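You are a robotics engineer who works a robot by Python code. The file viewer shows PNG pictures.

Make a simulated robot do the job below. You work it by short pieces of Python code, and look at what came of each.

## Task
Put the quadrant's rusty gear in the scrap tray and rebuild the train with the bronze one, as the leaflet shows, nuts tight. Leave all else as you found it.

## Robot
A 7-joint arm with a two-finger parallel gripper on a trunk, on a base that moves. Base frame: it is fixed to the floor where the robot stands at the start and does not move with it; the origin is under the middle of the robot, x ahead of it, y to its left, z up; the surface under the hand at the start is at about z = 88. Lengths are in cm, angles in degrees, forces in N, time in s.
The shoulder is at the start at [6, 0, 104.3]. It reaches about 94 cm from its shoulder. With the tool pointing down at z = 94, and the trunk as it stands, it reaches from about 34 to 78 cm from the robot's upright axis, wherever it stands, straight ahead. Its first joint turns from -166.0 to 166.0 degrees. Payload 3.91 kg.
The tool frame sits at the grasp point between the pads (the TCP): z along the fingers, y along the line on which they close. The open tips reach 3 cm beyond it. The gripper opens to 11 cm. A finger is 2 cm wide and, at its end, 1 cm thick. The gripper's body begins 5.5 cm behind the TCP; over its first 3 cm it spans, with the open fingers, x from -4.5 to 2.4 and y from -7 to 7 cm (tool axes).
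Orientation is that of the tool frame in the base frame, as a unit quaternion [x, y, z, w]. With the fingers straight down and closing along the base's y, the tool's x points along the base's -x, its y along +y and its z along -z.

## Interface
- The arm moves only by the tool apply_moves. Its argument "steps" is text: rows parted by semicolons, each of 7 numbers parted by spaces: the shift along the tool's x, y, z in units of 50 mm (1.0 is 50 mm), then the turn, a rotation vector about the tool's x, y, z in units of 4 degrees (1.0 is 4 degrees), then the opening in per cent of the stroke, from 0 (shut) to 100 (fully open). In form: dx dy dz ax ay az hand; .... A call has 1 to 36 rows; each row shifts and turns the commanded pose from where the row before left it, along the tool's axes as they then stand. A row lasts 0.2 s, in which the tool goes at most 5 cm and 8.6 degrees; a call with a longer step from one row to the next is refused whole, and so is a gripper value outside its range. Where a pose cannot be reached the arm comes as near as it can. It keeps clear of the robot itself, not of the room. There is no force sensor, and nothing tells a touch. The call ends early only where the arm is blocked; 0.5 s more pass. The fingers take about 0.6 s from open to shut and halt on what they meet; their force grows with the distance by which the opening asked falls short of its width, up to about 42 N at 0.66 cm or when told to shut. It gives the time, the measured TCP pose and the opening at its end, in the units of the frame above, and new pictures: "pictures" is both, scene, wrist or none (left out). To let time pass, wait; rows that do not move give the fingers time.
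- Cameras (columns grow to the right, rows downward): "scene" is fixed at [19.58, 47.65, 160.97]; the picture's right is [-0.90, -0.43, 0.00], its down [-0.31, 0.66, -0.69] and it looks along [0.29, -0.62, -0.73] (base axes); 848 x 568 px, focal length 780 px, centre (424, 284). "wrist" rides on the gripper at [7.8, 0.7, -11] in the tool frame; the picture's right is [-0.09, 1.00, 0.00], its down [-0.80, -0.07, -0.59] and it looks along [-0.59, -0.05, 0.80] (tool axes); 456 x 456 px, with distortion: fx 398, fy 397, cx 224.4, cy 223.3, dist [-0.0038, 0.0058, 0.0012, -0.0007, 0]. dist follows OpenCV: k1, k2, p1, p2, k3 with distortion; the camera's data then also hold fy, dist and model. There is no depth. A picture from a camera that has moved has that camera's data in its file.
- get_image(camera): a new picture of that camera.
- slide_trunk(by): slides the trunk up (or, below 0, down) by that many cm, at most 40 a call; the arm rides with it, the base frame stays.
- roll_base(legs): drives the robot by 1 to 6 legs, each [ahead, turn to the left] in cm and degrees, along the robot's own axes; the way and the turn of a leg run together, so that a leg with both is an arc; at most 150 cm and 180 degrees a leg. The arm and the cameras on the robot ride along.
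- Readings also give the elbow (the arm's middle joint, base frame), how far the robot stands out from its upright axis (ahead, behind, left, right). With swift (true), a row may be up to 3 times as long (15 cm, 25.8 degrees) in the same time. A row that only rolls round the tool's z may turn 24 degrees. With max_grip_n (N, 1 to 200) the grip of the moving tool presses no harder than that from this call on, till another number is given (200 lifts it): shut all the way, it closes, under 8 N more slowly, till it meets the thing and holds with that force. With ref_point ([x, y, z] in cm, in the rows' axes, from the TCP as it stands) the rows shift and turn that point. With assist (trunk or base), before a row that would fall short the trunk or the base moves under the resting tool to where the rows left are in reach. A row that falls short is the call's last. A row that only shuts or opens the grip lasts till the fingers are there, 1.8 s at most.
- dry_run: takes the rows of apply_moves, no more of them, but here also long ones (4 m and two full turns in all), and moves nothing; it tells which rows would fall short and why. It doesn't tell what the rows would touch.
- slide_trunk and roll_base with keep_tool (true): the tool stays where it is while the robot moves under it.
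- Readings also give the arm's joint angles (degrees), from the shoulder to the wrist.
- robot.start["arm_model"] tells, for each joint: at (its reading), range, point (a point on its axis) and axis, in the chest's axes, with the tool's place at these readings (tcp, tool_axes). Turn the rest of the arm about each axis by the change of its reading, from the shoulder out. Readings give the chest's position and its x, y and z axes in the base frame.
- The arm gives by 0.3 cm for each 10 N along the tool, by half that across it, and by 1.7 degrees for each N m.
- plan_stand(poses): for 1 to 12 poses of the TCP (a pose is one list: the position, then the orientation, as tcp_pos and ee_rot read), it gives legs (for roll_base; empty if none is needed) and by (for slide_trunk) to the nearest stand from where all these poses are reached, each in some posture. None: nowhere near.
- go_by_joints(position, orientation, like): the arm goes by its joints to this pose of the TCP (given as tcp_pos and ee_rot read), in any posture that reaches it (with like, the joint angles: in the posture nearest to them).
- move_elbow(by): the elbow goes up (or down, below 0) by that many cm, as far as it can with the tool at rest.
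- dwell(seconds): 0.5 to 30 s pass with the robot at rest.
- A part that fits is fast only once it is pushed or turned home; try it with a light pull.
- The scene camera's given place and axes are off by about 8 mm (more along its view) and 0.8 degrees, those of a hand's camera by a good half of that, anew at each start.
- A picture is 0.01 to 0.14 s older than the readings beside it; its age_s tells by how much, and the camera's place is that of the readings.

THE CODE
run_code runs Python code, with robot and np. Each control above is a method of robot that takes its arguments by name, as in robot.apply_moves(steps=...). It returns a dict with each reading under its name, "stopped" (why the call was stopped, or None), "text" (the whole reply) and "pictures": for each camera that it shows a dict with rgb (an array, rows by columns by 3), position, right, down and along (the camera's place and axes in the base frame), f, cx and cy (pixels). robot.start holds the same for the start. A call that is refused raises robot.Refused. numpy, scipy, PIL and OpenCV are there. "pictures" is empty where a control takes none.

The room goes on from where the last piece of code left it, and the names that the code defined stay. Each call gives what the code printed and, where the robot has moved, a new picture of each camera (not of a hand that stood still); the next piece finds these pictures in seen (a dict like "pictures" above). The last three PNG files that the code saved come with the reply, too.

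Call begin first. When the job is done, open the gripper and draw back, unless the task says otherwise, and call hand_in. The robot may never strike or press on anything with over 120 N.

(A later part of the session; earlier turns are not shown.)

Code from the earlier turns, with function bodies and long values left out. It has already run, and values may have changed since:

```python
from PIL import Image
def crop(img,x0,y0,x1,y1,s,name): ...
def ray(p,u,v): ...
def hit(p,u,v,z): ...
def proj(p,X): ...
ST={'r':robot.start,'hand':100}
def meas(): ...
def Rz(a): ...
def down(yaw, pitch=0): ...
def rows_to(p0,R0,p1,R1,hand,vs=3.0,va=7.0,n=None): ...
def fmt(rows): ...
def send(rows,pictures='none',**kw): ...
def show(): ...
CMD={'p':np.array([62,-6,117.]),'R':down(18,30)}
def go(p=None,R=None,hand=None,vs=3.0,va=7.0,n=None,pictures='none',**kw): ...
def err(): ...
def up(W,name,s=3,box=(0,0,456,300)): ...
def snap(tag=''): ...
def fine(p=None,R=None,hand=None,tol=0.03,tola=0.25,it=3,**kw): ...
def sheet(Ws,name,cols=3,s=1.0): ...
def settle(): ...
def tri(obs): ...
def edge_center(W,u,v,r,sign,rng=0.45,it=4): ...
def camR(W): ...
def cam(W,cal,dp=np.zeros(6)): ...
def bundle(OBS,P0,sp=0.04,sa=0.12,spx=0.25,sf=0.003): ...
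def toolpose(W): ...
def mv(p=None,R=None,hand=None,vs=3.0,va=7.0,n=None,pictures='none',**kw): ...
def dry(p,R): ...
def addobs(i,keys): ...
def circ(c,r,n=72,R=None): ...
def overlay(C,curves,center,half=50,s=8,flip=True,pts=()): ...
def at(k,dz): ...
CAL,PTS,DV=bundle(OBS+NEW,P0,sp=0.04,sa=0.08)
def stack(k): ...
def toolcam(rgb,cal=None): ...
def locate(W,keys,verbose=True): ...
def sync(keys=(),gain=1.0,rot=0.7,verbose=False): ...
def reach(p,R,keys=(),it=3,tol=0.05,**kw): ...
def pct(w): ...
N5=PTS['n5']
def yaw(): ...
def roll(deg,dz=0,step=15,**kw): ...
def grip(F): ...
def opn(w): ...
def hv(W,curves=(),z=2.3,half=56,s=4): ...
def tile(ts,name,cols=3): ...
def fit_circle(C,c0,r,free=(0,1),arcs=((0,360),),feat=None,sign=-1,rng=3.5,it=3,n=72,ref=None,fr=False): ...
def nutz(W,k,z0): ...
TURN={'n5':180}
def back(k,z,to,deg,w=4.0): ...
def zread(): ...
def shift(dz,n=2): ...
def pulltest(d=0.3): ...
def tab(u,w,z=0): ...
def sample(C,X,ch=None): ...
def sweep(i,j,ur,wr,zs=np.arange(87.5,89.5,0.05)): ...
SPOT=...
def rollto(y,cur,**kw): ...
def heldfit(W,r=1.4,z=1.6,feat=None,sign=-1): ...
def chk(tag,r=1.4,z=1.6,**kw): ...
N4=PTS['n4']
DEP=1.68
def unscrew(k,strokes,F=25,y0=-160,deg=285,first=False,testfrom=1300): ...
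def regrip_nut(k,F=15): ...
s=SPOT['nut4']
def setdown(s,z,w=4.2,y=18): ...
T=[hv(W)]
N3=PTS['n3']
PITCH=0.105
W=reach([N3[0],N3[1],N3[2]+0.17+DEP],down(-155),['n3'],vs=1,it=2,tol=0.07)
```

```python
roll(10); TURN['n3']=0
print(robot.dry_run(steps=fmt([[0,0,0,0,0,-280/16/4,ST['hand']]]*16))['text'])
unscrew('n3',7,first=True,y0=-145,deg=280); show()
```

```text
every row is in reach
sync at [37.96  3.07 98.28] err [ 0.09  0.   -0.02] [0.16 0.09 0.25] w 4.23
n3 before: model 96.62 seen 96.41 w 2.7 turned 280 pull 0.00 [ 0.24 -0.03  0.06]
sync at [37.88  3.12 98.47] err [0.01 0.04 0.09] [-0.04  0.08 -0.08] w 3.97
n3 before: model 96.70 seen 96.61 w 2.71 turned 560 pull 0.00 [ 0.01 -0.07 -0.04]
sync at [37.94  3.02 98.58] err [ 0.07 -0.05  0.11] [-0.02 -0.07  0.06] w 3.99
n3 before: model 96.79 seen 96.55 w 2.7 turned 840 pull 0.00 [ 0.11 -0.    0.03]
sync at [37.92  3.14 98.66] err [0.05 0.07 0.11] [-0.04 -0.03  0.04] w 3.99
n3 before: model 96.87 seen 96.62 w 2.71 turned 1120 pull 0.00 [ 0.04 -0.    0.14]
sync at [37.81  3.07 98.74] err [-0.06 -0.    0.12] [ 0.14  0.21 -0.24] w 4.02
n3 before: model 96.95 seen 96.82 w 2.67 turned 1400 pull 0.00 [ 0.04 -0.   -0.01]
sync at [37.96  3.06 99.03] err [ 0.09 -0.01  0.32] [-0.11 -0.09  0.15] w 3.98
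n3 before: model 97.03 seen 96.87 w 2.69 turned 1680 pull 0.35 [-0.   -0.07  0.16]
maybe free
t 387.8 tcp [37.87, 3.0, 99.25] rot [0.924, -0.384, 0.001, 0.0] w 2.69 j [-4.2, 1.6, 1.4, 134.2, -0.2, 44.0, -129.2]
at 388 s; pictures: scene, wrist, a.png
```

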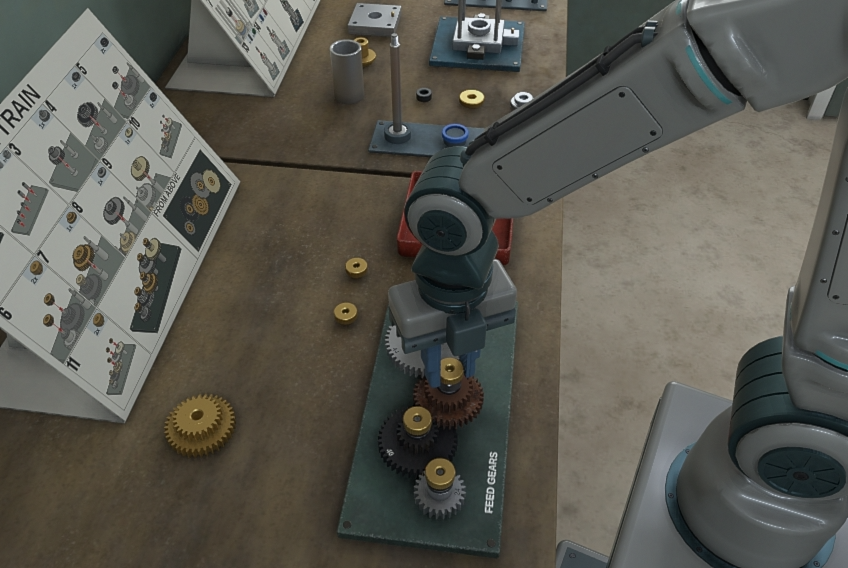

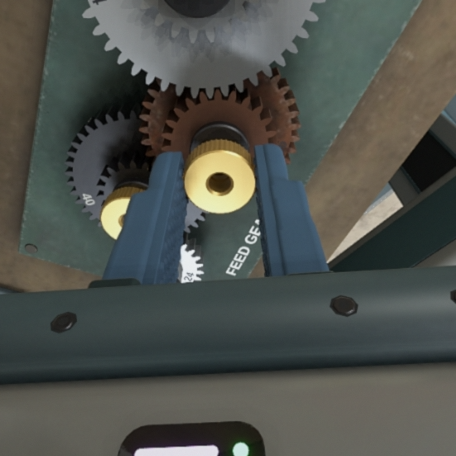

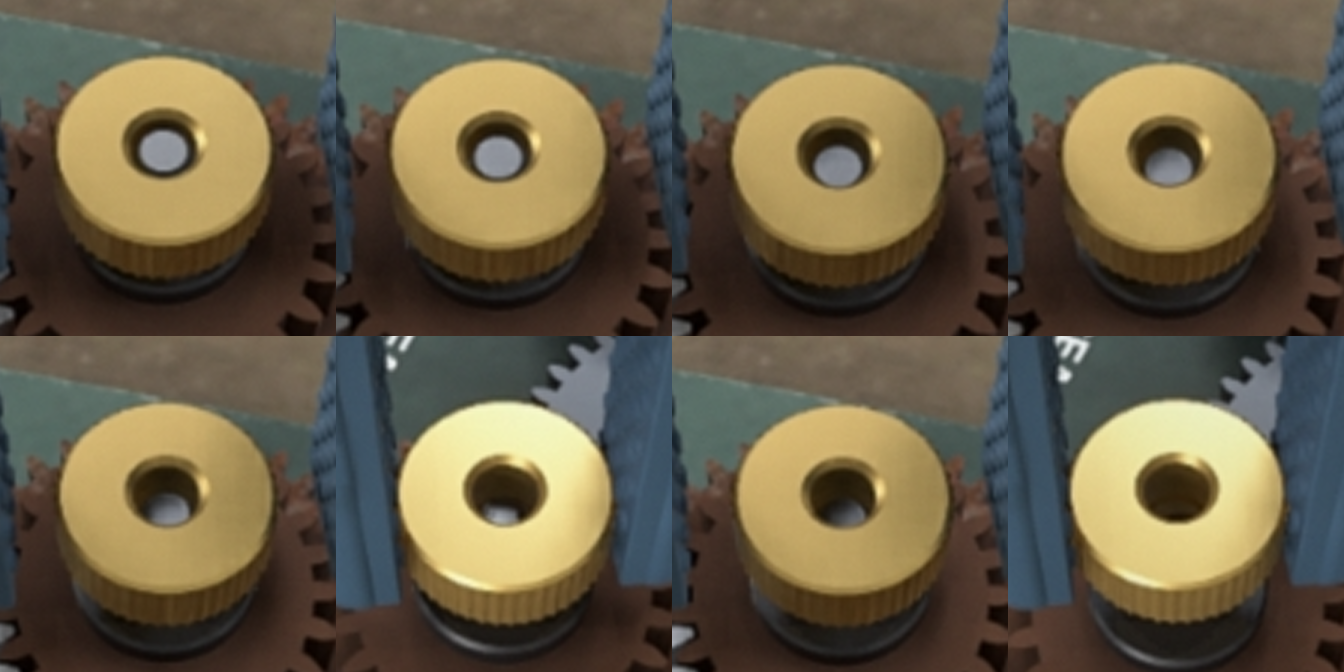

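```python
T=[hv(regrip_nut('n3'))]
shift(1.0,n=4); chk('up'); shift(1.9,n=3); T.append(hv(chk('up')))
s=SPOT['nut3']
mv([44,4.2,CMD['p'][2]],vs=0.8); chk('a'); mv([50,3,CMD['p'][2]],vs=0.8); chk('b')
mv([s[0],s[1],92.2],vs=1); chk('c')
roll(18-135,step=10); chk('rolled')
W=setdown(s,91.27); print(heldfit(W)); T.append(hv(W))
shift(2,n=2); mv([s[0],s[1],105])
tile(T,'a.png')
```

```text
sync at [37.89  3.12 98.94] err [0.02 0.05 0.26] [-0.06 -0.06 -0.13] w 3.95
w 2.7
regrip w 2.7 [-0.01 -0.02  1.6 ] [37.79, 2.92, 98.48]
up w 2.7 [-0.01 -0.02  1.6 ] [37.89, 3.1, 99.52]
up w 2.7 [-0.02 -0.04  1.6 ] [37.99, 3.0, 101.57]
a w 2.7 [-0.   -0.03  1.6 ] [43.92, 4.14, 101.54]
b w 2.7 [-0.01 -0.02  1.6 ] [50.06, 2.76, 101.52]
c w 2.7 [-0.01 -0.03  1.6 ] [52.84, 2.38, 92.26]
rolled w 2.7 [ 0.03 -0.01  1.6 ] [52.82, 2.1, 92.28]
sync at [52.9   2.24 92.19] err [ 0.06 -0.2  -0.01] [0.03 0.03 0.17] w 2.7
down at [52.9   2.5  91.28]
[ 0.19 -0.02  1.6 ]
at 408 s; pictures: scene, wrist, a.png
```

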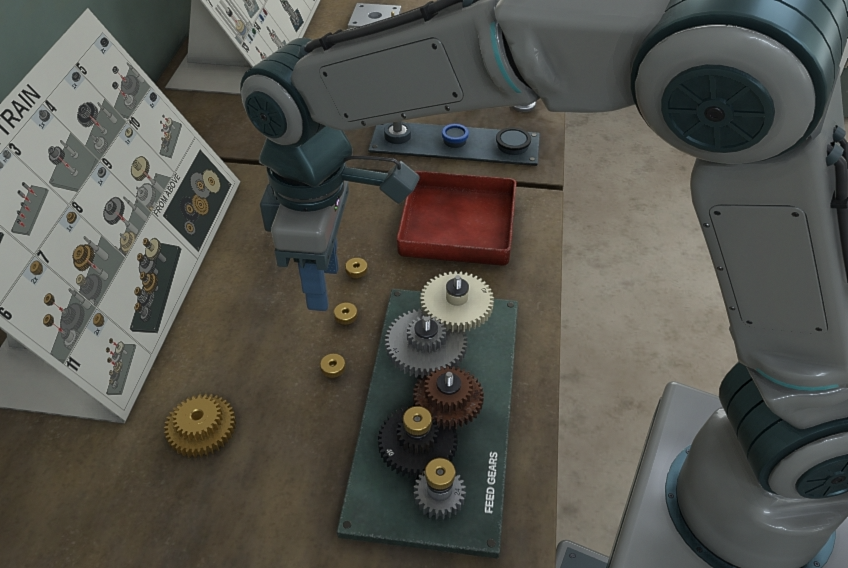

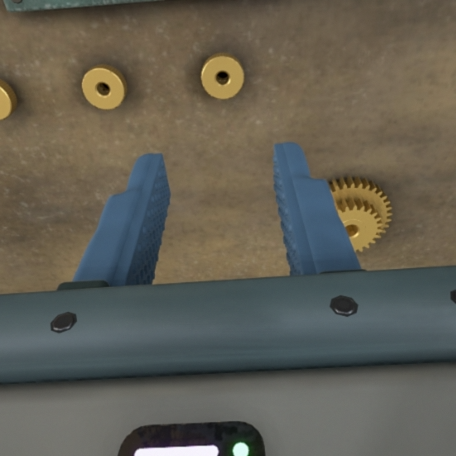

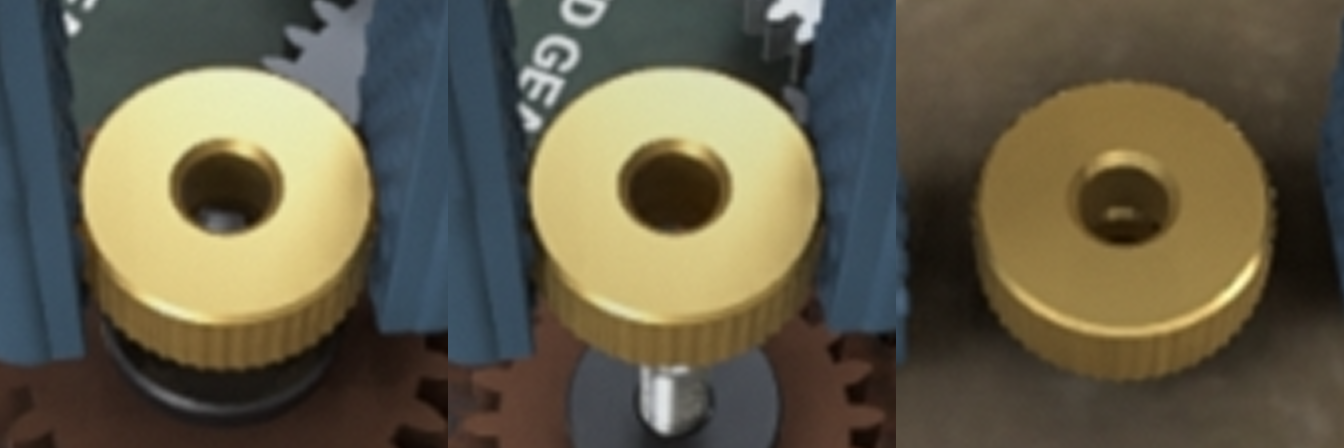

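```python
mv([N5[0],N5[1],104.5],down(18)); mv([N5[0],N5[1],103],down(18),vs=1)
Wa=sync(['n5','n4','n3'],verbose=True)
mv([44,-3,105],down(-72)); mv([47,-3,104],down(-145,35)); Wb=sync(['n5','n4','n3'],verbose=True)
def wstack(k): return [circ(at(k,0),0.3,24),circ(at(k,-1.4),1.25),circ(at(k,-1.9),1.25),circ(at(k,-1.4),0.42,24)]
T=[]
for W in (Wa,Wb):
    C=cam(W,CAL,W['dp'])
    for k in ('n5','n4'): T.append(overlay(C,wstack(k),at(k,-1.3),half=42,s=8))
tile(T,'a.png',2)
```

```text
n5 [216.61 160.9 ] [-0.09 -0.37] 1.1 0.21 True
   n4 [331.01 192.3 ] [-1.08 -0.44] 1.12 0.55 False
sync at [ 41.57  -7.48 102.98] err [-0.01  0.16 -0.02] [-0.06 -0.03  0.1 ] w 4.19
   n5 [236.24 171.25] [ 0.17 -1.23] 0.76 0.26 False
   n4 [140.27 110.78] [ 0.25 -2.13] 0.87 0.14 True
   n3 [ 18.6  112.45] [ 0.52 -1.82] 0.88 0.25 False
sync at [ 46.94  -3.17 104.19] err [-0.06 -0.17  0.19] [ 0.04 -0.21  0.04] w 4.19
at 417 s; pictures: scene, wrist, a.png
```

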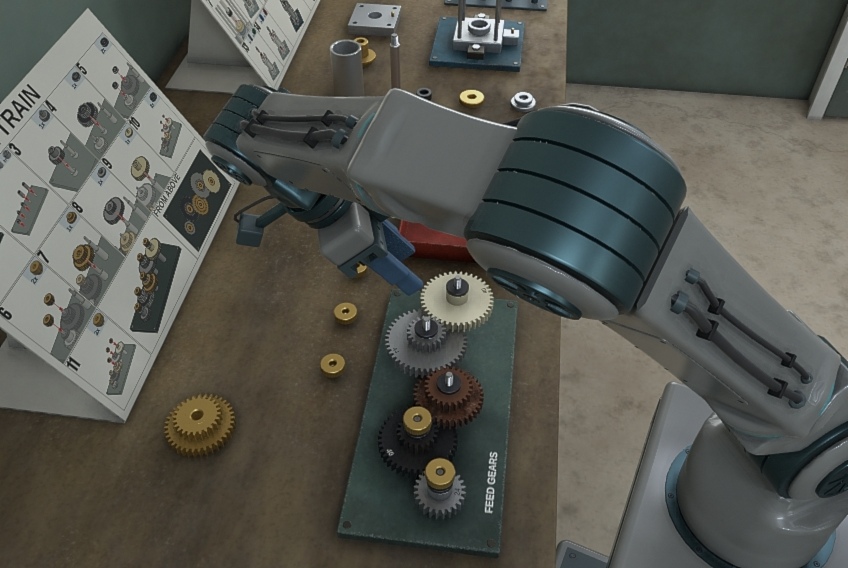

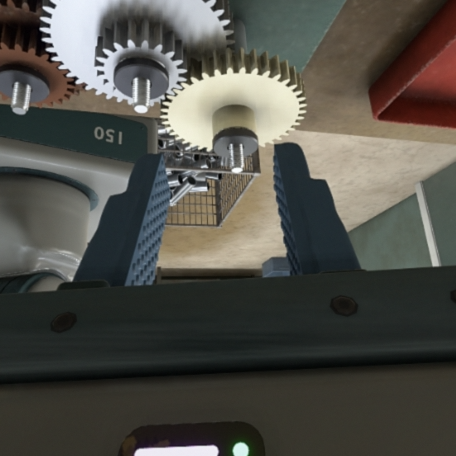

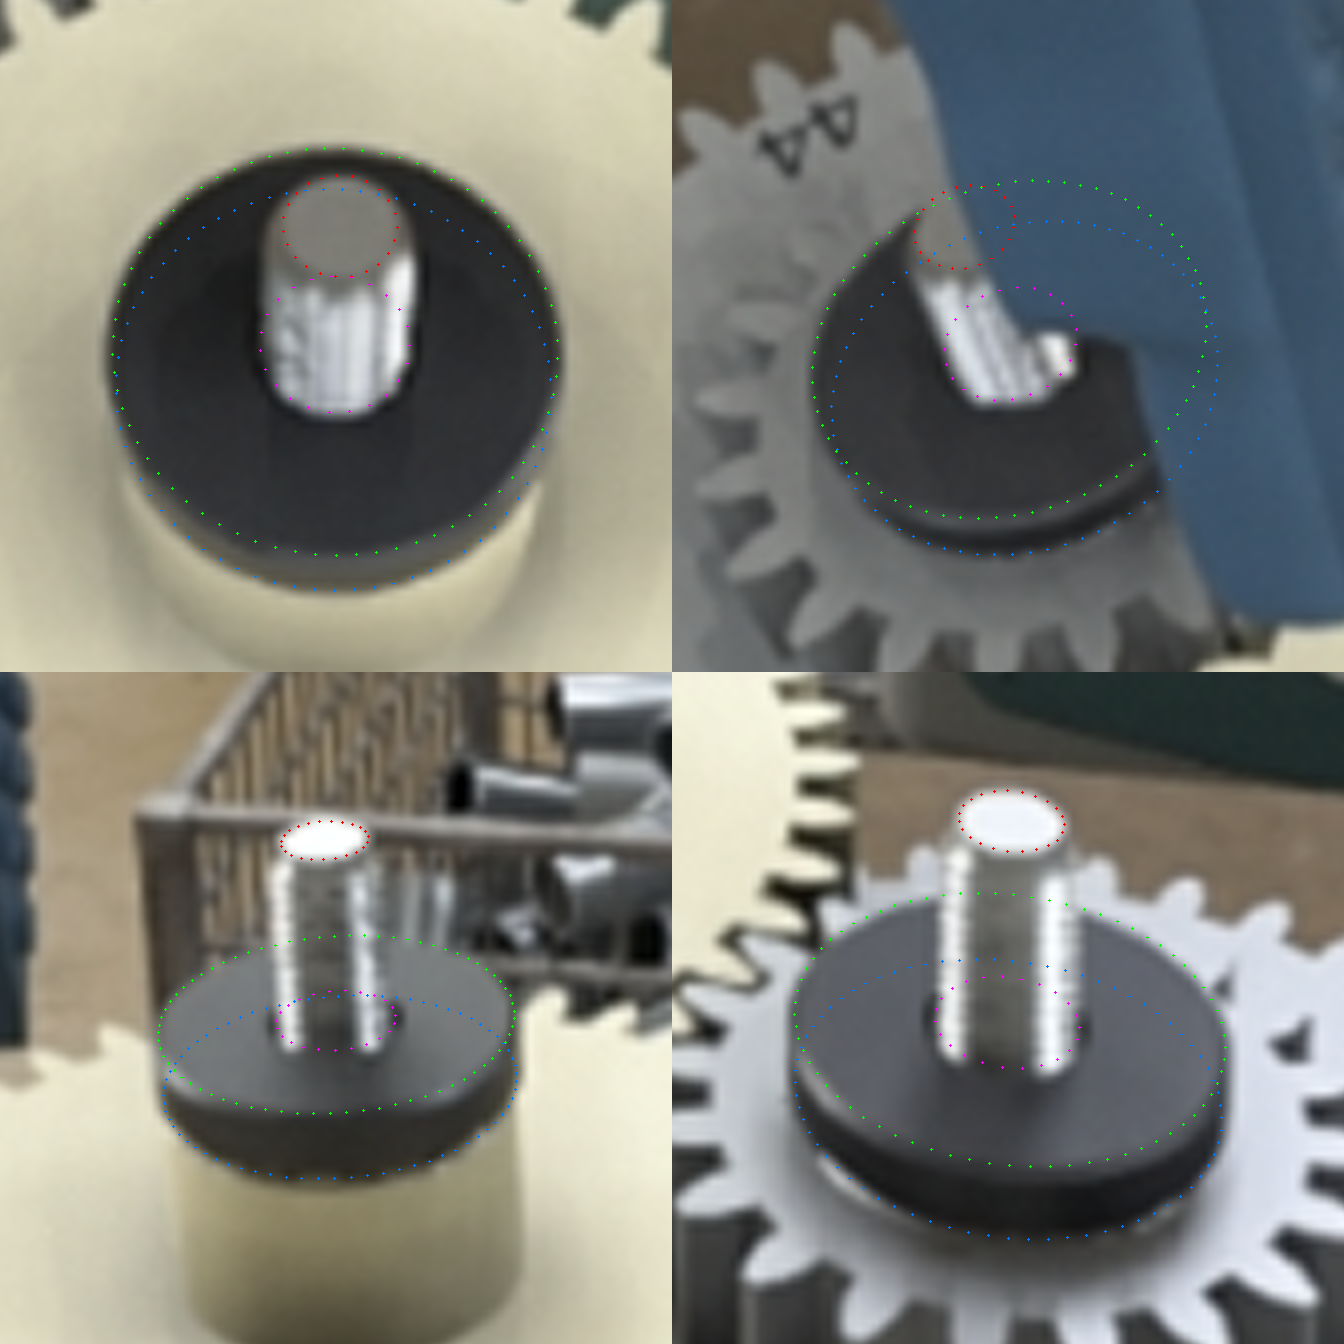

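```python
mv([45,-4,106],down(-72)); mv([N5[0],N5[1],105],down(18),hand=pct(3.8))
def gray(img): return img.mean(2)
def wfit(W,z=2.55,r=1.26,arcs=((120,240),(-40,40))):
    C=toolcam(W['rgb']); 
    c,_,e=fit_circle(C,[0,0,z],r,arcs=arcs[:1],rng=5,feat=gray,sign=1); return c
WD=2.55
def washer_take(k,y=18,F=10):
    P=PTS[k]
    reach([P[0],P[1],P[2]+3.6],down(y),[],it=1)
    W=reach([P[0],P[1],P[2]-1.42+WD+0.25],down(y),[],it=1,tol=0.07,vs=0.7)
    W=reach([P[0],P[1],P[2]-1.42+WD],down(y),[],it=2,tol=0.06,n=2)
    c=wfit(W); print('open',c); T=[hv(W,[circ(c,1.26),circ(c+[0,0,.5],1.26)])]
    return T
T=washer_take('n5')
print(grip(10)); W=snap(); c=wfit(W); print(c); T.append(hv(W,[circ(c,1.26)]))
shift(0.5,n=3); W=snap(); c=wfit(W); print(c,ST['r']['gripper_width']); T.append(hv(W,[circ(c,1.26)])); tile(T,'a.png')
```

```text
sync at [ 41.64  -7.57 102.65] err [ 0.05  0.07 -0.19] [-0.08 -0.13 -0.42] w 3.82
sync at [ 41.58  -7.71 100.67] err [-0.01 -0.07  0.06] [-0.31  0.23  0.16] w 3.82
sync at [ 41.62  -7.57 100.43] err [0.03 0.07 0.07] [0.44 0.01 0.13] w 3.82
sync at [ 41.58  -7.69 100.3 ] err [-0.01 -0.05 -0.06] [-0.03 -0.19 -0.35] w 3.82
open [-0.02 -0.02  2.55]
2.55
[-0.05  0.    2.55]
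[-0.05  0.    2.55] 2.55
at 434 s; pictures: scene, wrist, a.png
```

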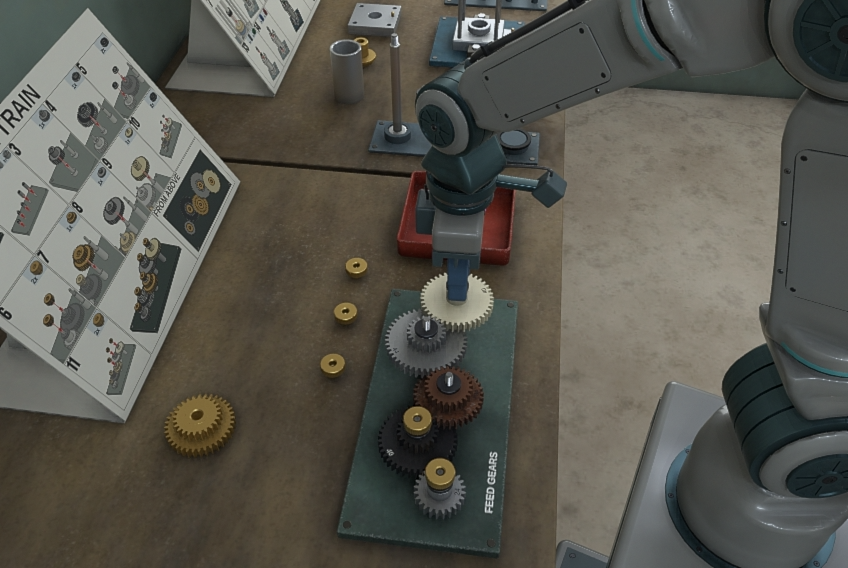

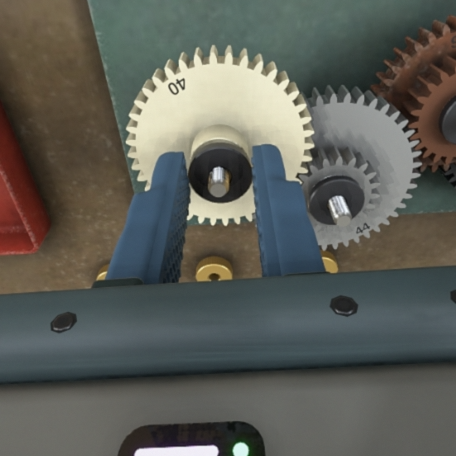

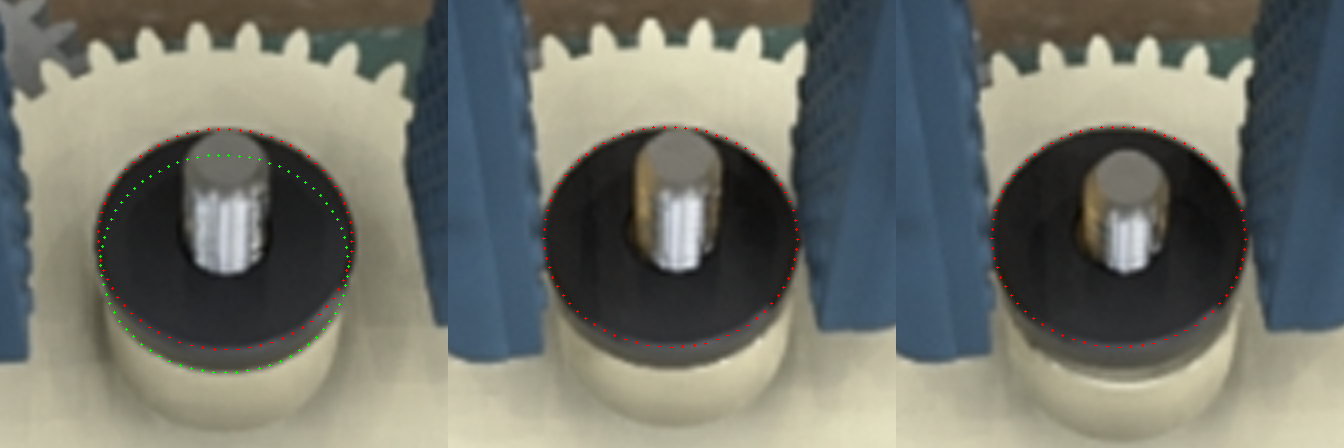

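```python
def wchk(tag):
    W=snap(); w=ST['r']['gripper_width']; print(tag,'w',w,wfit(W,r=1.28),ST['r']['tcp_pos'])
    if w<2.2: raise RuntimeError('lost')
    return W
shift(1.2,n=4); wchk('up'); shift(0.8,n=2); W=wchk('up'); T=[hv(W)]
s=SPOT['w5']
mv([49,-9,CMD['p'][2]],vs=0.8); wchk('a'); mv([55,-9.5,96],vs=1); wchk('b'); mv([s[0],s[1],94.5],vs=1); mv([s[0],s[1],92],vs=1); wchk('c')
sync(gain=0.8); 
for z in (91.5,91.3,91.15,91.0,90.85):
    mv([s[0],s[1],z],down(18),n=2); p,W=zread(); print(z,p,wfit(W,r=1.28))
T.append(hv(W)); tile(T,'a.png',2)
```

```text
up w 2.55 [-0.02  0.    2.55] [41.54, -7.66, 102.11]
up w 2.55 [-0.02  0.01  2.55] [41.41, -7.49, 102.81]
a w 2.55 [-0.03  0.01  2.55] [48.92, -8.95, 102.96]
b w 2.55 [-0.03  0.01  2.55] [54.97, -9.49, 95.92]
c w 2.55 [-0.05  0.    2.55] [62.89, -11.08, 91.78]
sync at [ 62.93 -11.    91.79] err [-0.07  0.08 -0.21] [-0.11 -0.08  0.02] w 2.55
91.5 [ 62.99 -11.07  91.68] [-0.03 -0.02  2.55]
91.3 [ 63.   -11.08  91.46] [-0.05 -0.01  2.55]
91.15 [ 62.97 -11.13  91.22] [-0.05 -0.01  2.55]
91.0 [ 62.95 -11.14  91.11] [-0.07 -0.03  2.55]
90.85 [ 62.95 -11.1   91.07] [-0.04 -0.05  2.55]
at 447 s; pictures: scene, wrist, a.png
```

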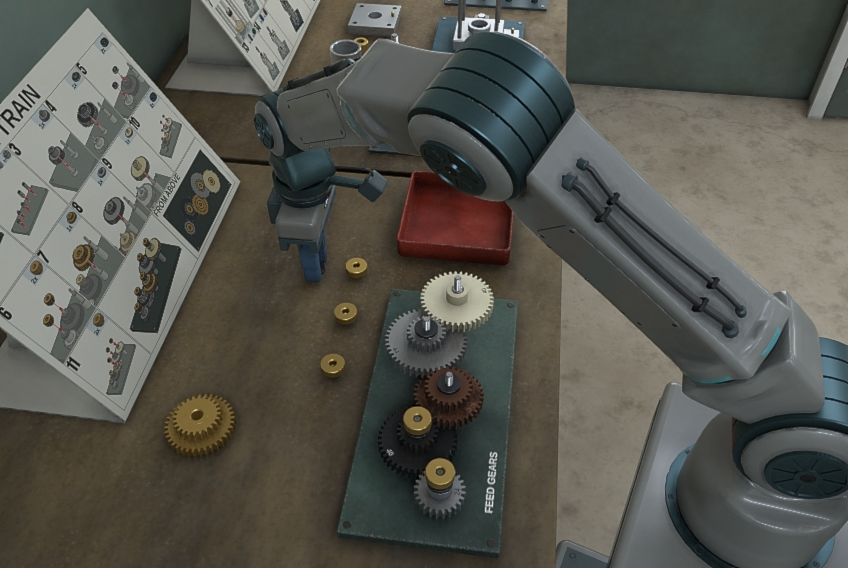

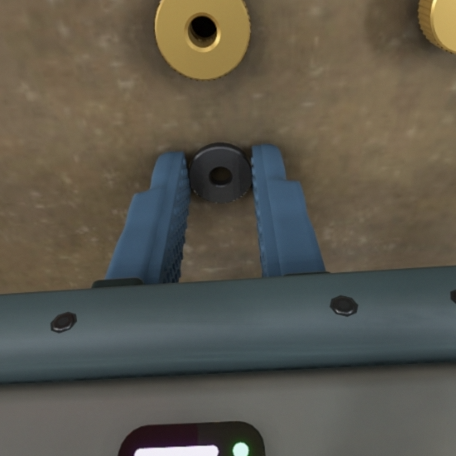

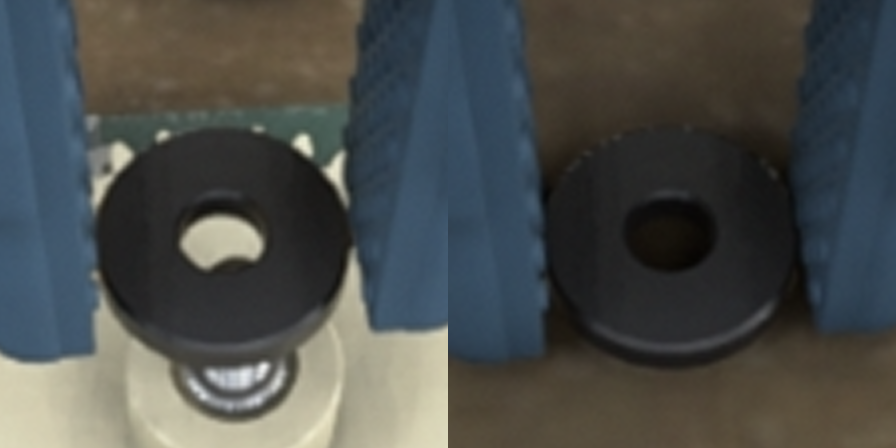

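```python
ZT=88.08
mv([s[0],s[1],91.0],n=2); opn(3.8); W=snap(); print(wfit(W,r=1.28)); T=[hv(W)]
shift(2,n=2); mv([s[0],s[1],104]); mv([N4[0],N4[1],104])
T+=washer_take('n4',y=-72)
print(grip(10)); W=snap(); c=wfit(W); print(c); T.append(hv(W,[circ(c,1.26)]))
shift(0.5,n=3); W=snap(); c=wfit(W); print(c,ST['r']['gripper_width']); T.append(hv(W,[circ(c,1.26)])); tile(T,'a.png',2)
```

```text
[-0.07 -0.04  2.55]
sync at [ 42.72  -1.79 101.52] err [ 0.01 -0.06  0.08] [-0.1   0.06  0.28] w 3.83
sync at [42.8  -1.69 99.29] err [0.09 0.04 0.07] [-0.06  0.03 -0.17] w 3.83
sync at [42.63 -1.79 99.03] err [-0.08 -0.06  0.06] [-0.16  0.04 -0.17] w 3.83
sync at [42.68 -1.72 98.97] err [-0.03  0.01 -0.  ] [-0.11  0.07 -0.19] w 3.83
open [-0.02 -0.02  2.55]
2.52
[-0.07  0.    2.55]
[-0.06  0.    2.55] 2.52
at 463 s; pictures: scene, wrist, a.png
```

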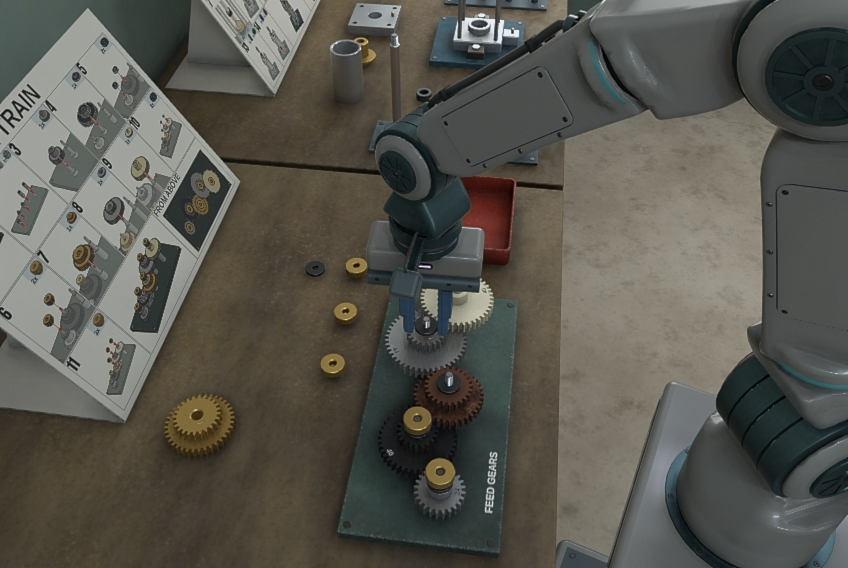

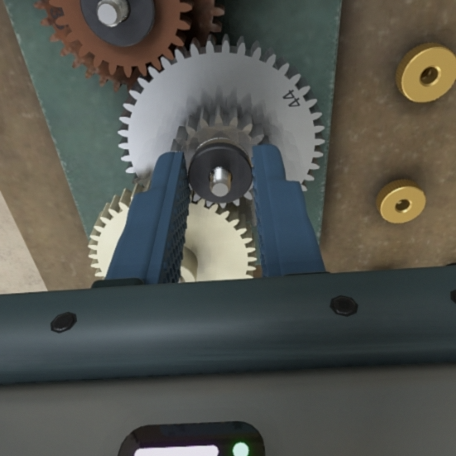

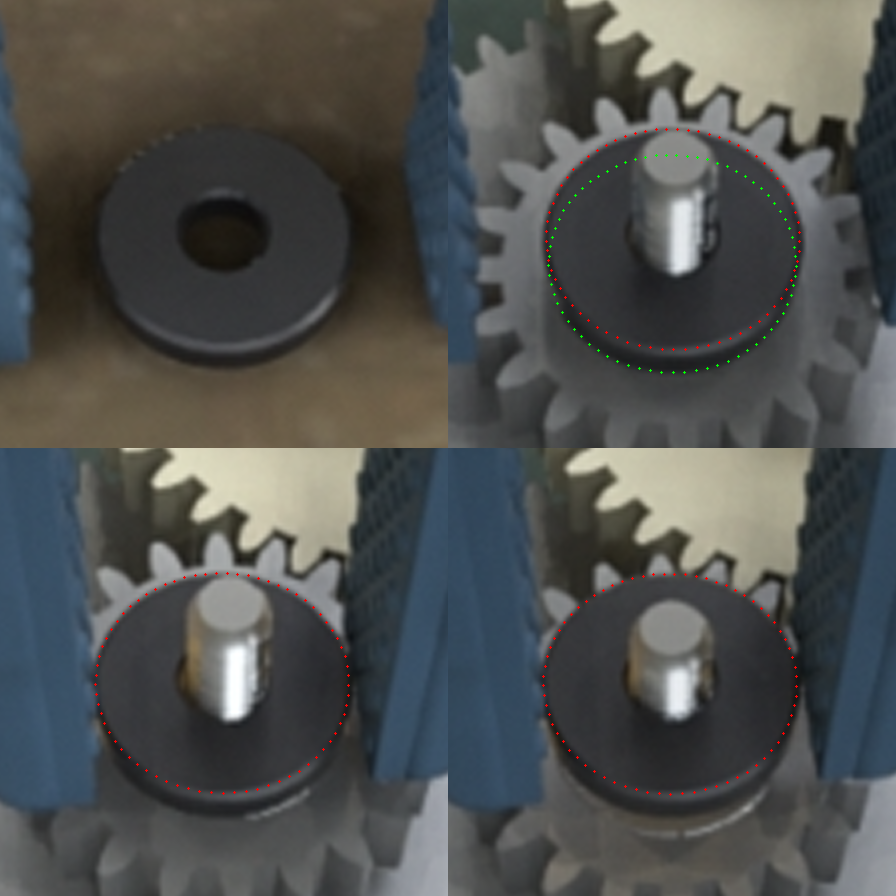

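```python
shift(1.2,n=4); wchk('up'); shift(0.8,n=2); wchk('up')
s=SPOT['w4']
mv([50,-2,CMD['p'][2]],vs=0.8); wchk('a'); mv([54,-2,96],down(-30),vs=1); wchk('b'); mv([s[0],s[1],94.5],down(18),vs=1); mv([s[0],s[1],92],vs=1); wchk('c')
W=setdown(s,91.0,3.8); print(wfit(W,r=1.28)); T=[hv(W)]
shift(2,n=2); mv([s[0],s[1],104]); mv([N3[0],N3[1],104])
T+=washer_take('n3',y=-50)
print(grip(10)); W=snap(); c=wfit(W); print(c); T.append(hv(W,[circ(c,1.26)]))
shift(0.5,n=3); W=snap(); c=wfit(W); print(c,ST['r']['gripper_width']); T.append(hv(W,[circ(c,1.26)])); tile(T,'a.png',2)
```

```text
up w 2.52 [-0.04  0.    2.55] [42.67, -1.73, 100.69]
up w 2.52 [-0.05  0.01  2.55] [42.8, -1.72, 101.39]
a w 2.52 [-0.05  0.    2.55] [49.89, -2.14, 101.45]
b w 2.52 [-0.05  0.01  2.55] [54.04, -1.95, 95.87]
c w 2.52 [-0.06  0.    2.55] [60.5, -3.47, 92.03]
sync at [60.5  -3.48 91.94] err [-0.03 -0.02 -0.06] [ 0.23 -0.18  0.05] w 2.52
down at [60.44 -3.32 91.05]
[-0.13 -0.02  2.55]
sync at [ 37.86   3.07 100.15] err [-0.01  0.    0.1 ] [0.05 0.29 0.06] w 3.84
sync at [37.86  3.05 97.93] err [-0.01 -0.02  0.1 ] [0.05 0.3  0.09] w 3.84
sync at [37.83  3.04 97.68] err [-0.04 -0.03  0.1 ] [-0.12 -0.21  0.11] w 3.84
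sync at [37.87  3.15 97.46] err [-0.    0.08 -0.12] [-0.06 -0.19  0.15] w 3.84
open [-0.07 -0.02  2.55]
2.55
[-0.15  0.15  2.55]
[ 0.06 -0.01  2.55] 2.55
at 491 s; pictures: scene, wrist, a.png
```

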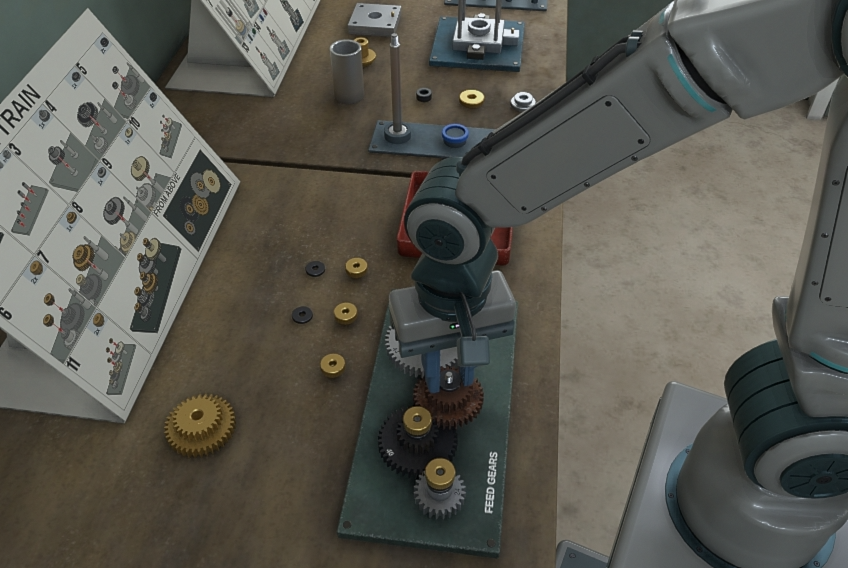

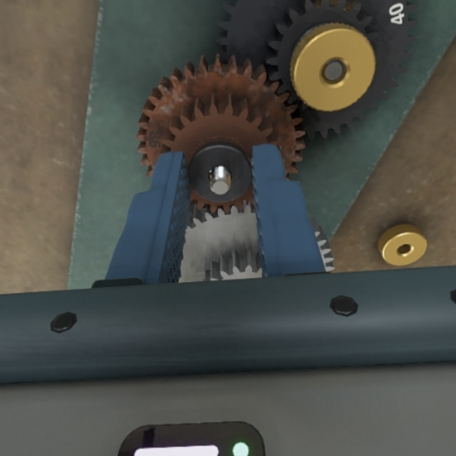

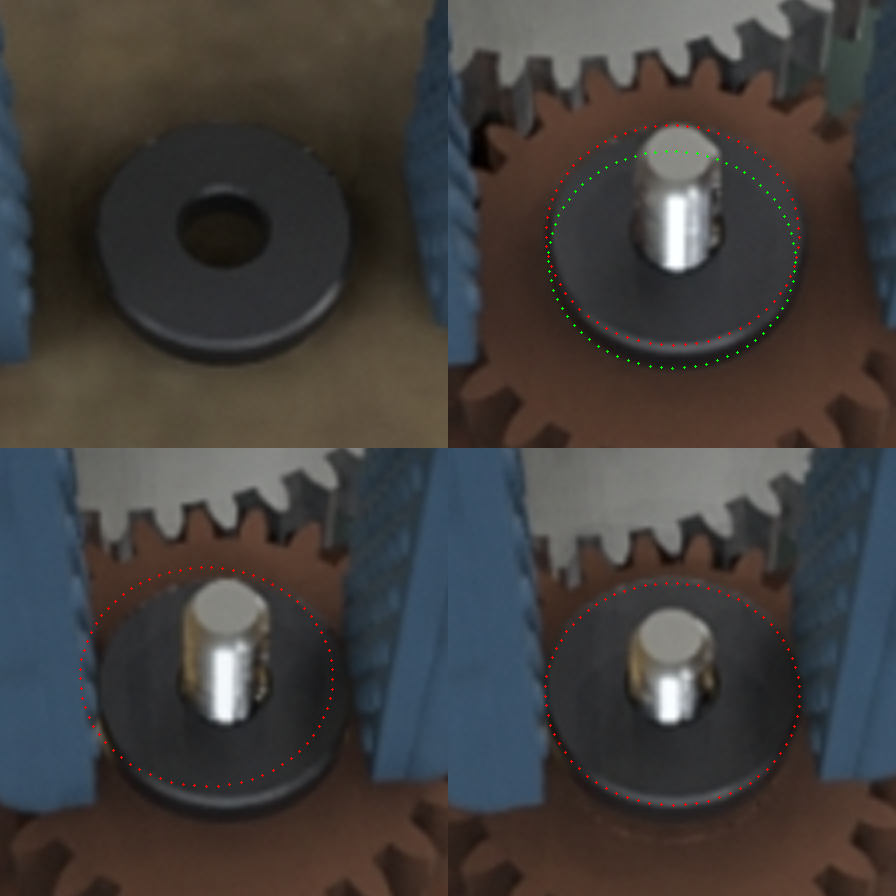

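```python
shift(1.2,n=4); wchk('up'); shift(2.3,n=3); wchk('up')
s=SPOT['w3']
mv([48,4.5,CMD['p'][2]],vs=0.8); wchk('a'); mv([53,5,96],down(-10),vs=1); wchk('b'); mv([s[0],s[1],94.5],down(18),vs=1); mv([s[0],s[1],92],vs=1); wchk('c')
W=setdown(s,91.02,3.8); print(wfit(W,r=1.28)); T=[hv(W)]
shift(2,n=2); mv([s[0],s[1],104]); opn(11)
mv([60,13,100],down(18)); WB1=sync(); mv([60,12,99],down(-60)); WB2=sync()
up(WB1,'a.png'); up(WB2,'b.png')
```

```text
up w 2.55 [0.02 0.02 2.55] [38.03, 3.02, 99.43]
up w 2.55 [0.03 0.01 2.55] [37.96, 3.21, 101.64]
a w 2.55 [0.02 0.01 2.55] [48.01, 4.48, 101.64]
b w 2.55 [ 0.02 -0.    2.55] [53.3, 4.98, 96.06]
c w 2.55 [ 0.02 -0.    2.55] [58.08, 4.16, 91.9]
sync at [58.08  4.16 91.93] err [ 0.01  0.01 -0.07] [ 0.2  -0.03 -0.19] w 2.55
down at [58.14  4.23 91.14]
[0.   0.03 2.55]
sync at [ 60.09  13.   100.22] err [ 0.09 -0.    0.22] [ 0.23  0.   -0.25] w 10.96
sync at [60.1  11.94 98.96] err [ 0.1  -0.06 -0.04] [-0.01  0.29  0.11] w 10.96
at 511 s; pictures: scene, wrist, a.png, b.png
```

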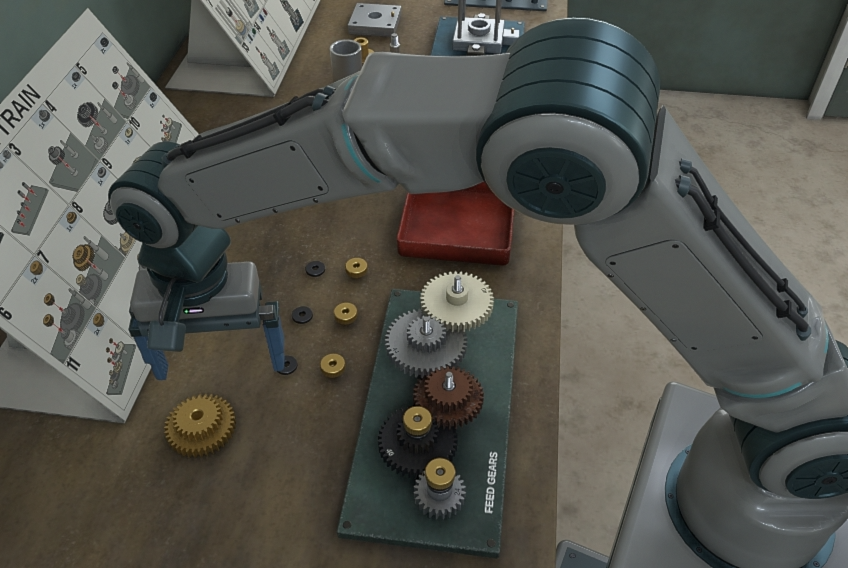

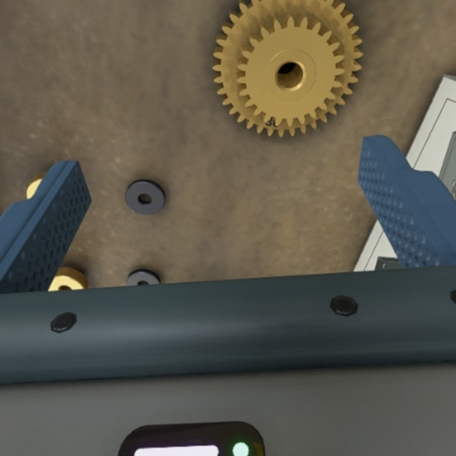

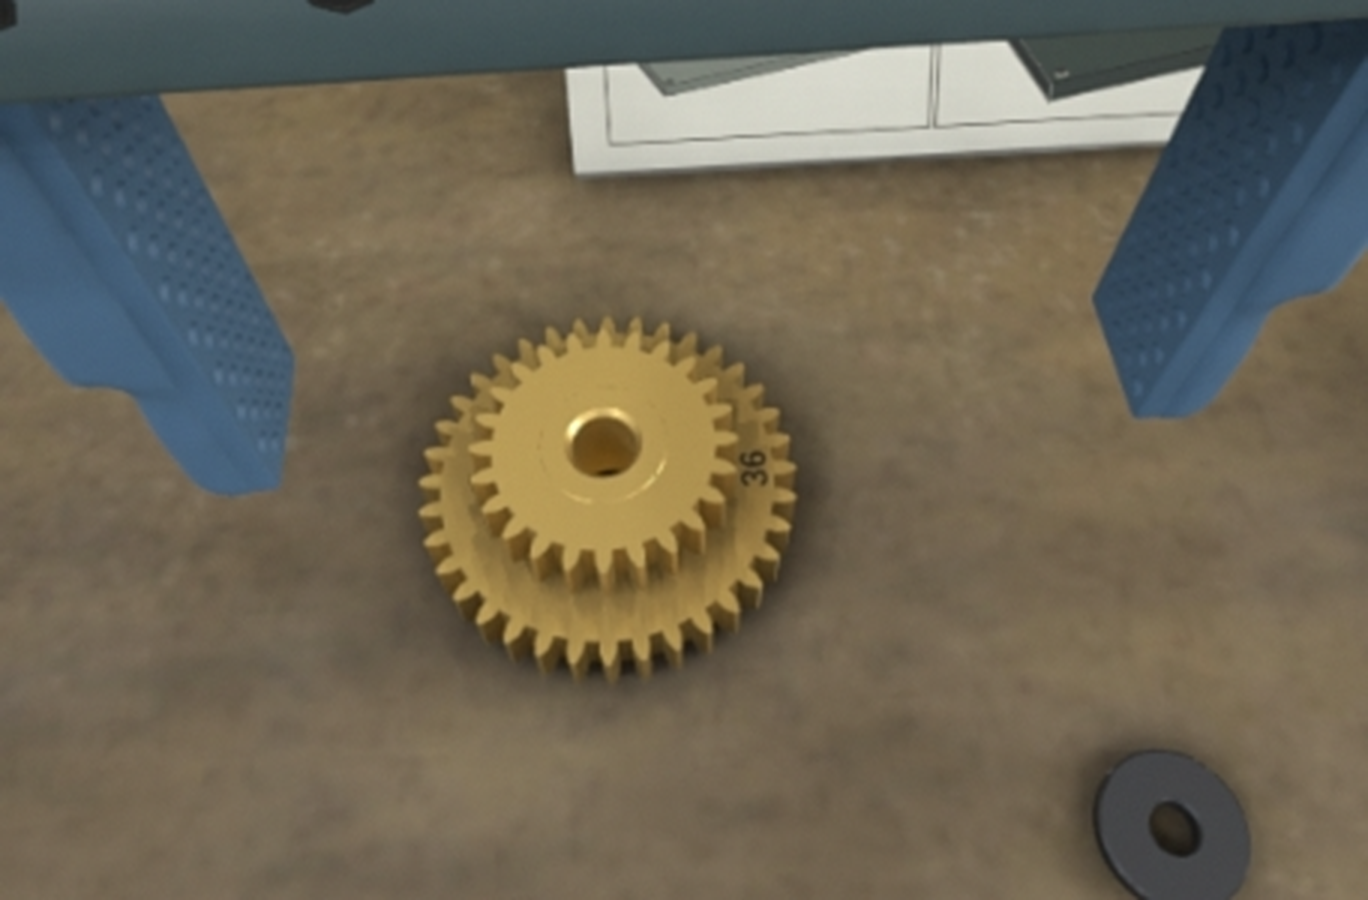

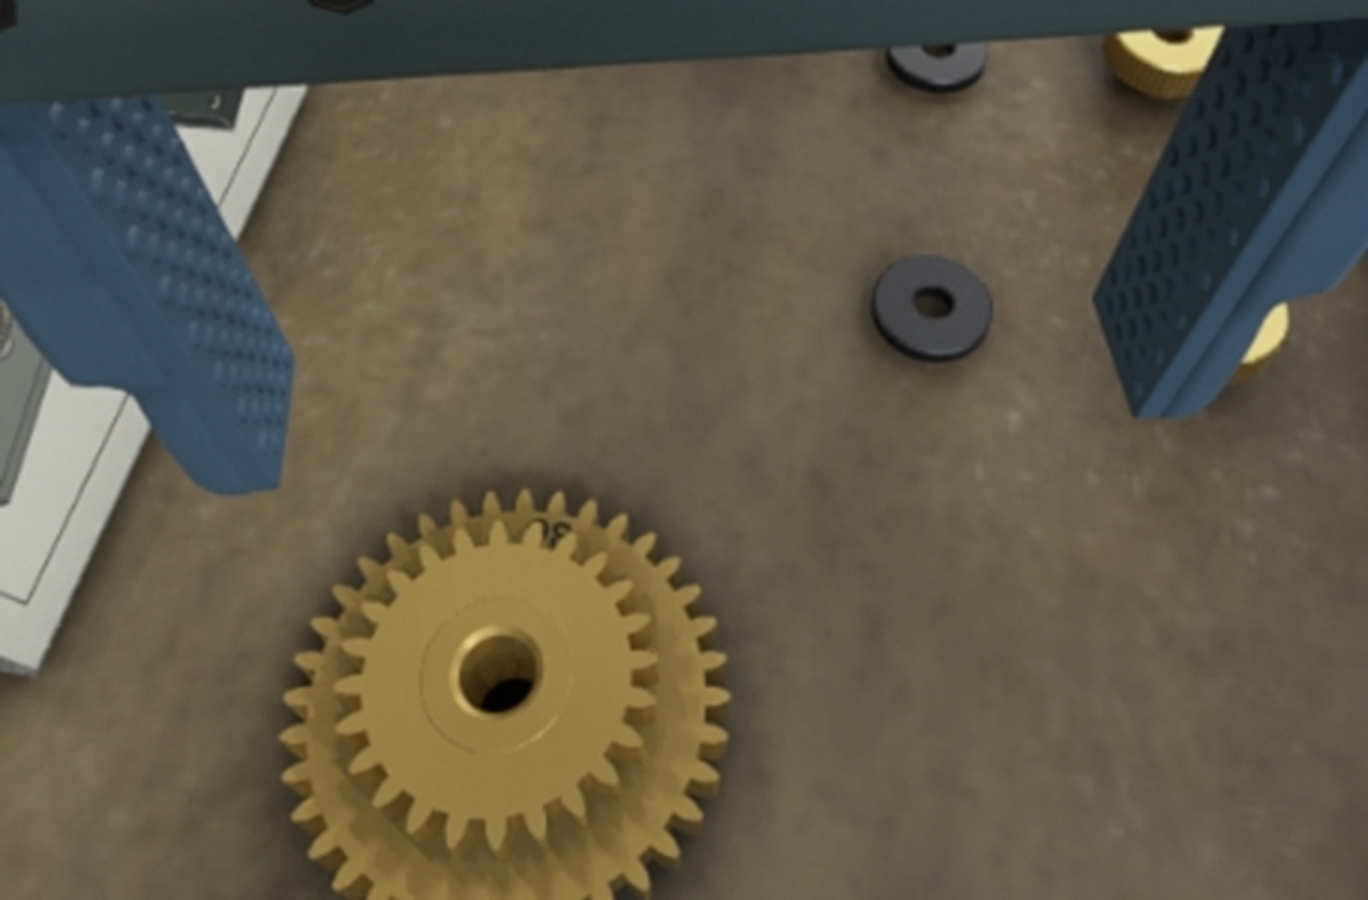

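```python
SPOT['cream']=tab(54,-40); SPOT['grey']=tab(54,3)
mv([58,10,105],down(-30),hand=pct(4.2)); mv([N5[0],N5[1],105],down(18))
reach([N5[0],N5[1],102.8],down(18),[],it=1)
GD=1.8   # hub or pinion top at this tool z
W=reach([N5[0],N5[1],N5[2]-1.92+GD],down(18),[],it=2,tol=0.06,vs=0.8)
def gearcurve(c,N,ph,m=0.2,pts=6):
    ra,rp,rf=m*(N+2)/2,m*N/2,m*(N-2.5)/2; out=[]
    prof=[(-0.17,rf),(-0.12,rp),(-0.05,ra),(0.05,ra),(0.12,rp),(0.17,rf)]
    for i in range(N):
        a=np.radians(ph)+2*np.pi*i/N; er=np.array([np.cos(a),np.sin(a),0]); et=np.array([-np.sin(a),np.cos(a),0])
        out.append(np.array(c)+ra*er)
    return np.array(out)
C=toolcam(W['rgb'])
Image.fromarray(overlay(C,[circ([0,0,GD],1.3),circ([0,0,GD+1.4],1.3),circ([0,0,GD+1.4],4.2,200),circ([0,0,GD+2.6],4.2,200),circ([0,0,GD-1.92],0.3,24)],[0,0,GD+2.5],half=115,s=4)).save('a.png')
```

```text
sync at [ 41.39  -7.46 102.83] err [-0.2   0.18  0.03] [-0.11 -0.02 -0.17] w 4.18
sync at [41.79 -7.63 99.02] err [ 0.2   0.01 -0.09] [-0.14 -0.07 -0.16] w 4.18
sync at [41.62 -7.8  99.09] err [ 0.04 -0.16 -0.03] [-0.26 -0.06  0.33] w 4.18
at 520 s; pictures: scene, wrist, a.png
```

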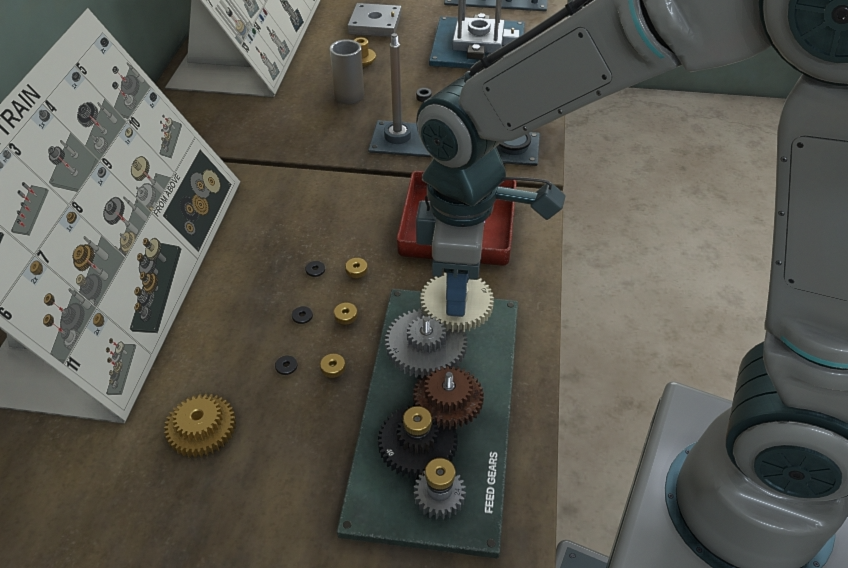

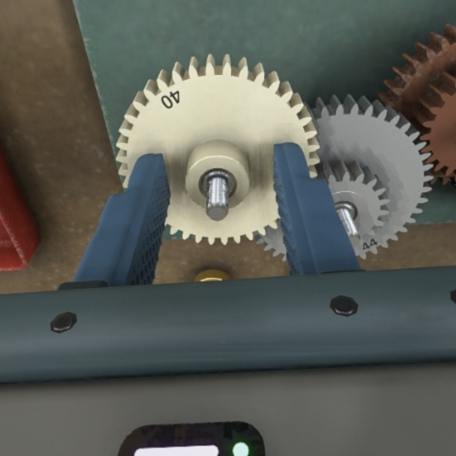

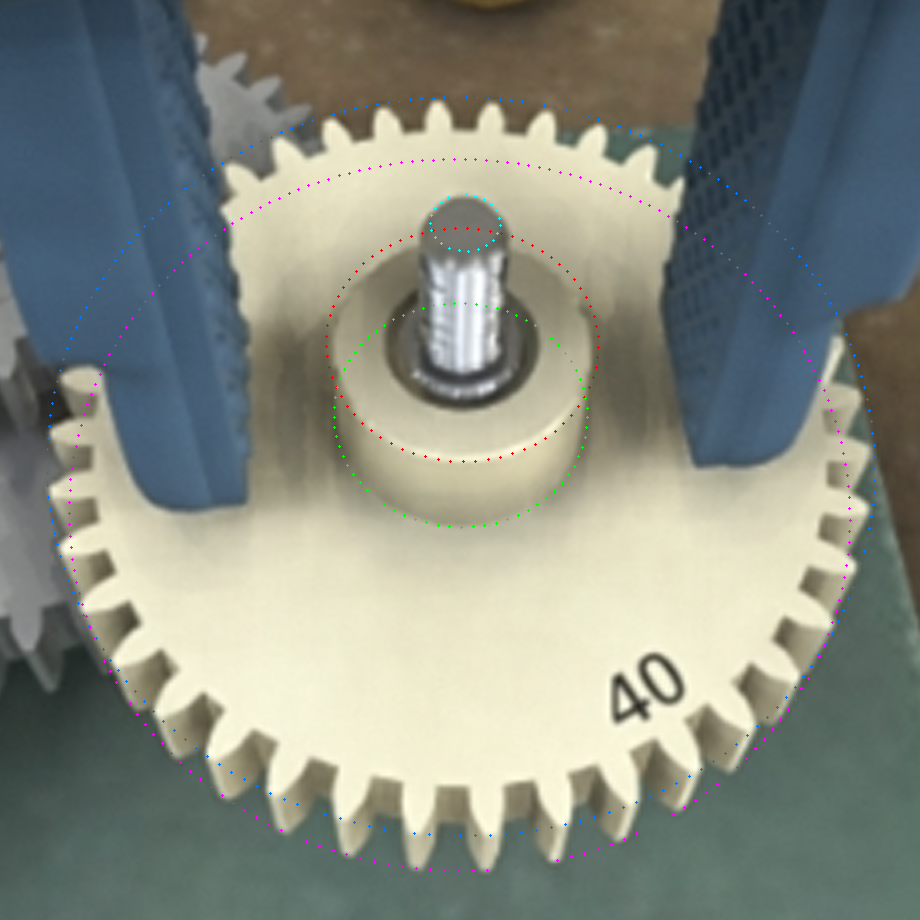

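```python
print(grip(20)); WC0=snap('cream gripped'); T=[hv(WC0,half=112,s=2,z=4)]
for d,n in ((0.5,3),(1.2,4),(1.5,4),(2.4,5)):
    shift(d,n=n); err(); T.append(hv(snap(),half=112,s=2,z=4))
tile(T,'a.png')
```

```text
2.41
t 523.4 tcp [41.54, -7.64, 99.48] err [-0.05  0.   -0.13] [ 0.11  0.02 -0.28] w 2.41 j [-1.5, 7.3, -14.6, 126.7, 2.7, 46.2, -32.6]
t 524.5 tcp [41.45, -7.62, 100.72] err [-0.14  0.02 -0.09] [ 0.04 -0.23 -0.17] w 2.41 j [-1.6, 6.0, -14.6, 125.9, 2.1, 48.3, -32.0]
t 525.7 tcp [41.46, -7.61, 102.49] err [-0.13  0.03  0.18] [ 0.23  0.04 -0.17] w 2.41 j [-1.7, 4.5, -14.5, 124.5, 1.7, 51.2, -31.6]
t 527.1 tcp [41.52, -7.67, 104.72] err [-0.07 -0.03  0.01] [ 0.24 -0.08 -0.17] w 2.41 j [-1.8, 2.6, -14.4, 122.2, 1.0, 55.3, -31.0]
at 527 s; pictures: scene, wrist, a.png
```

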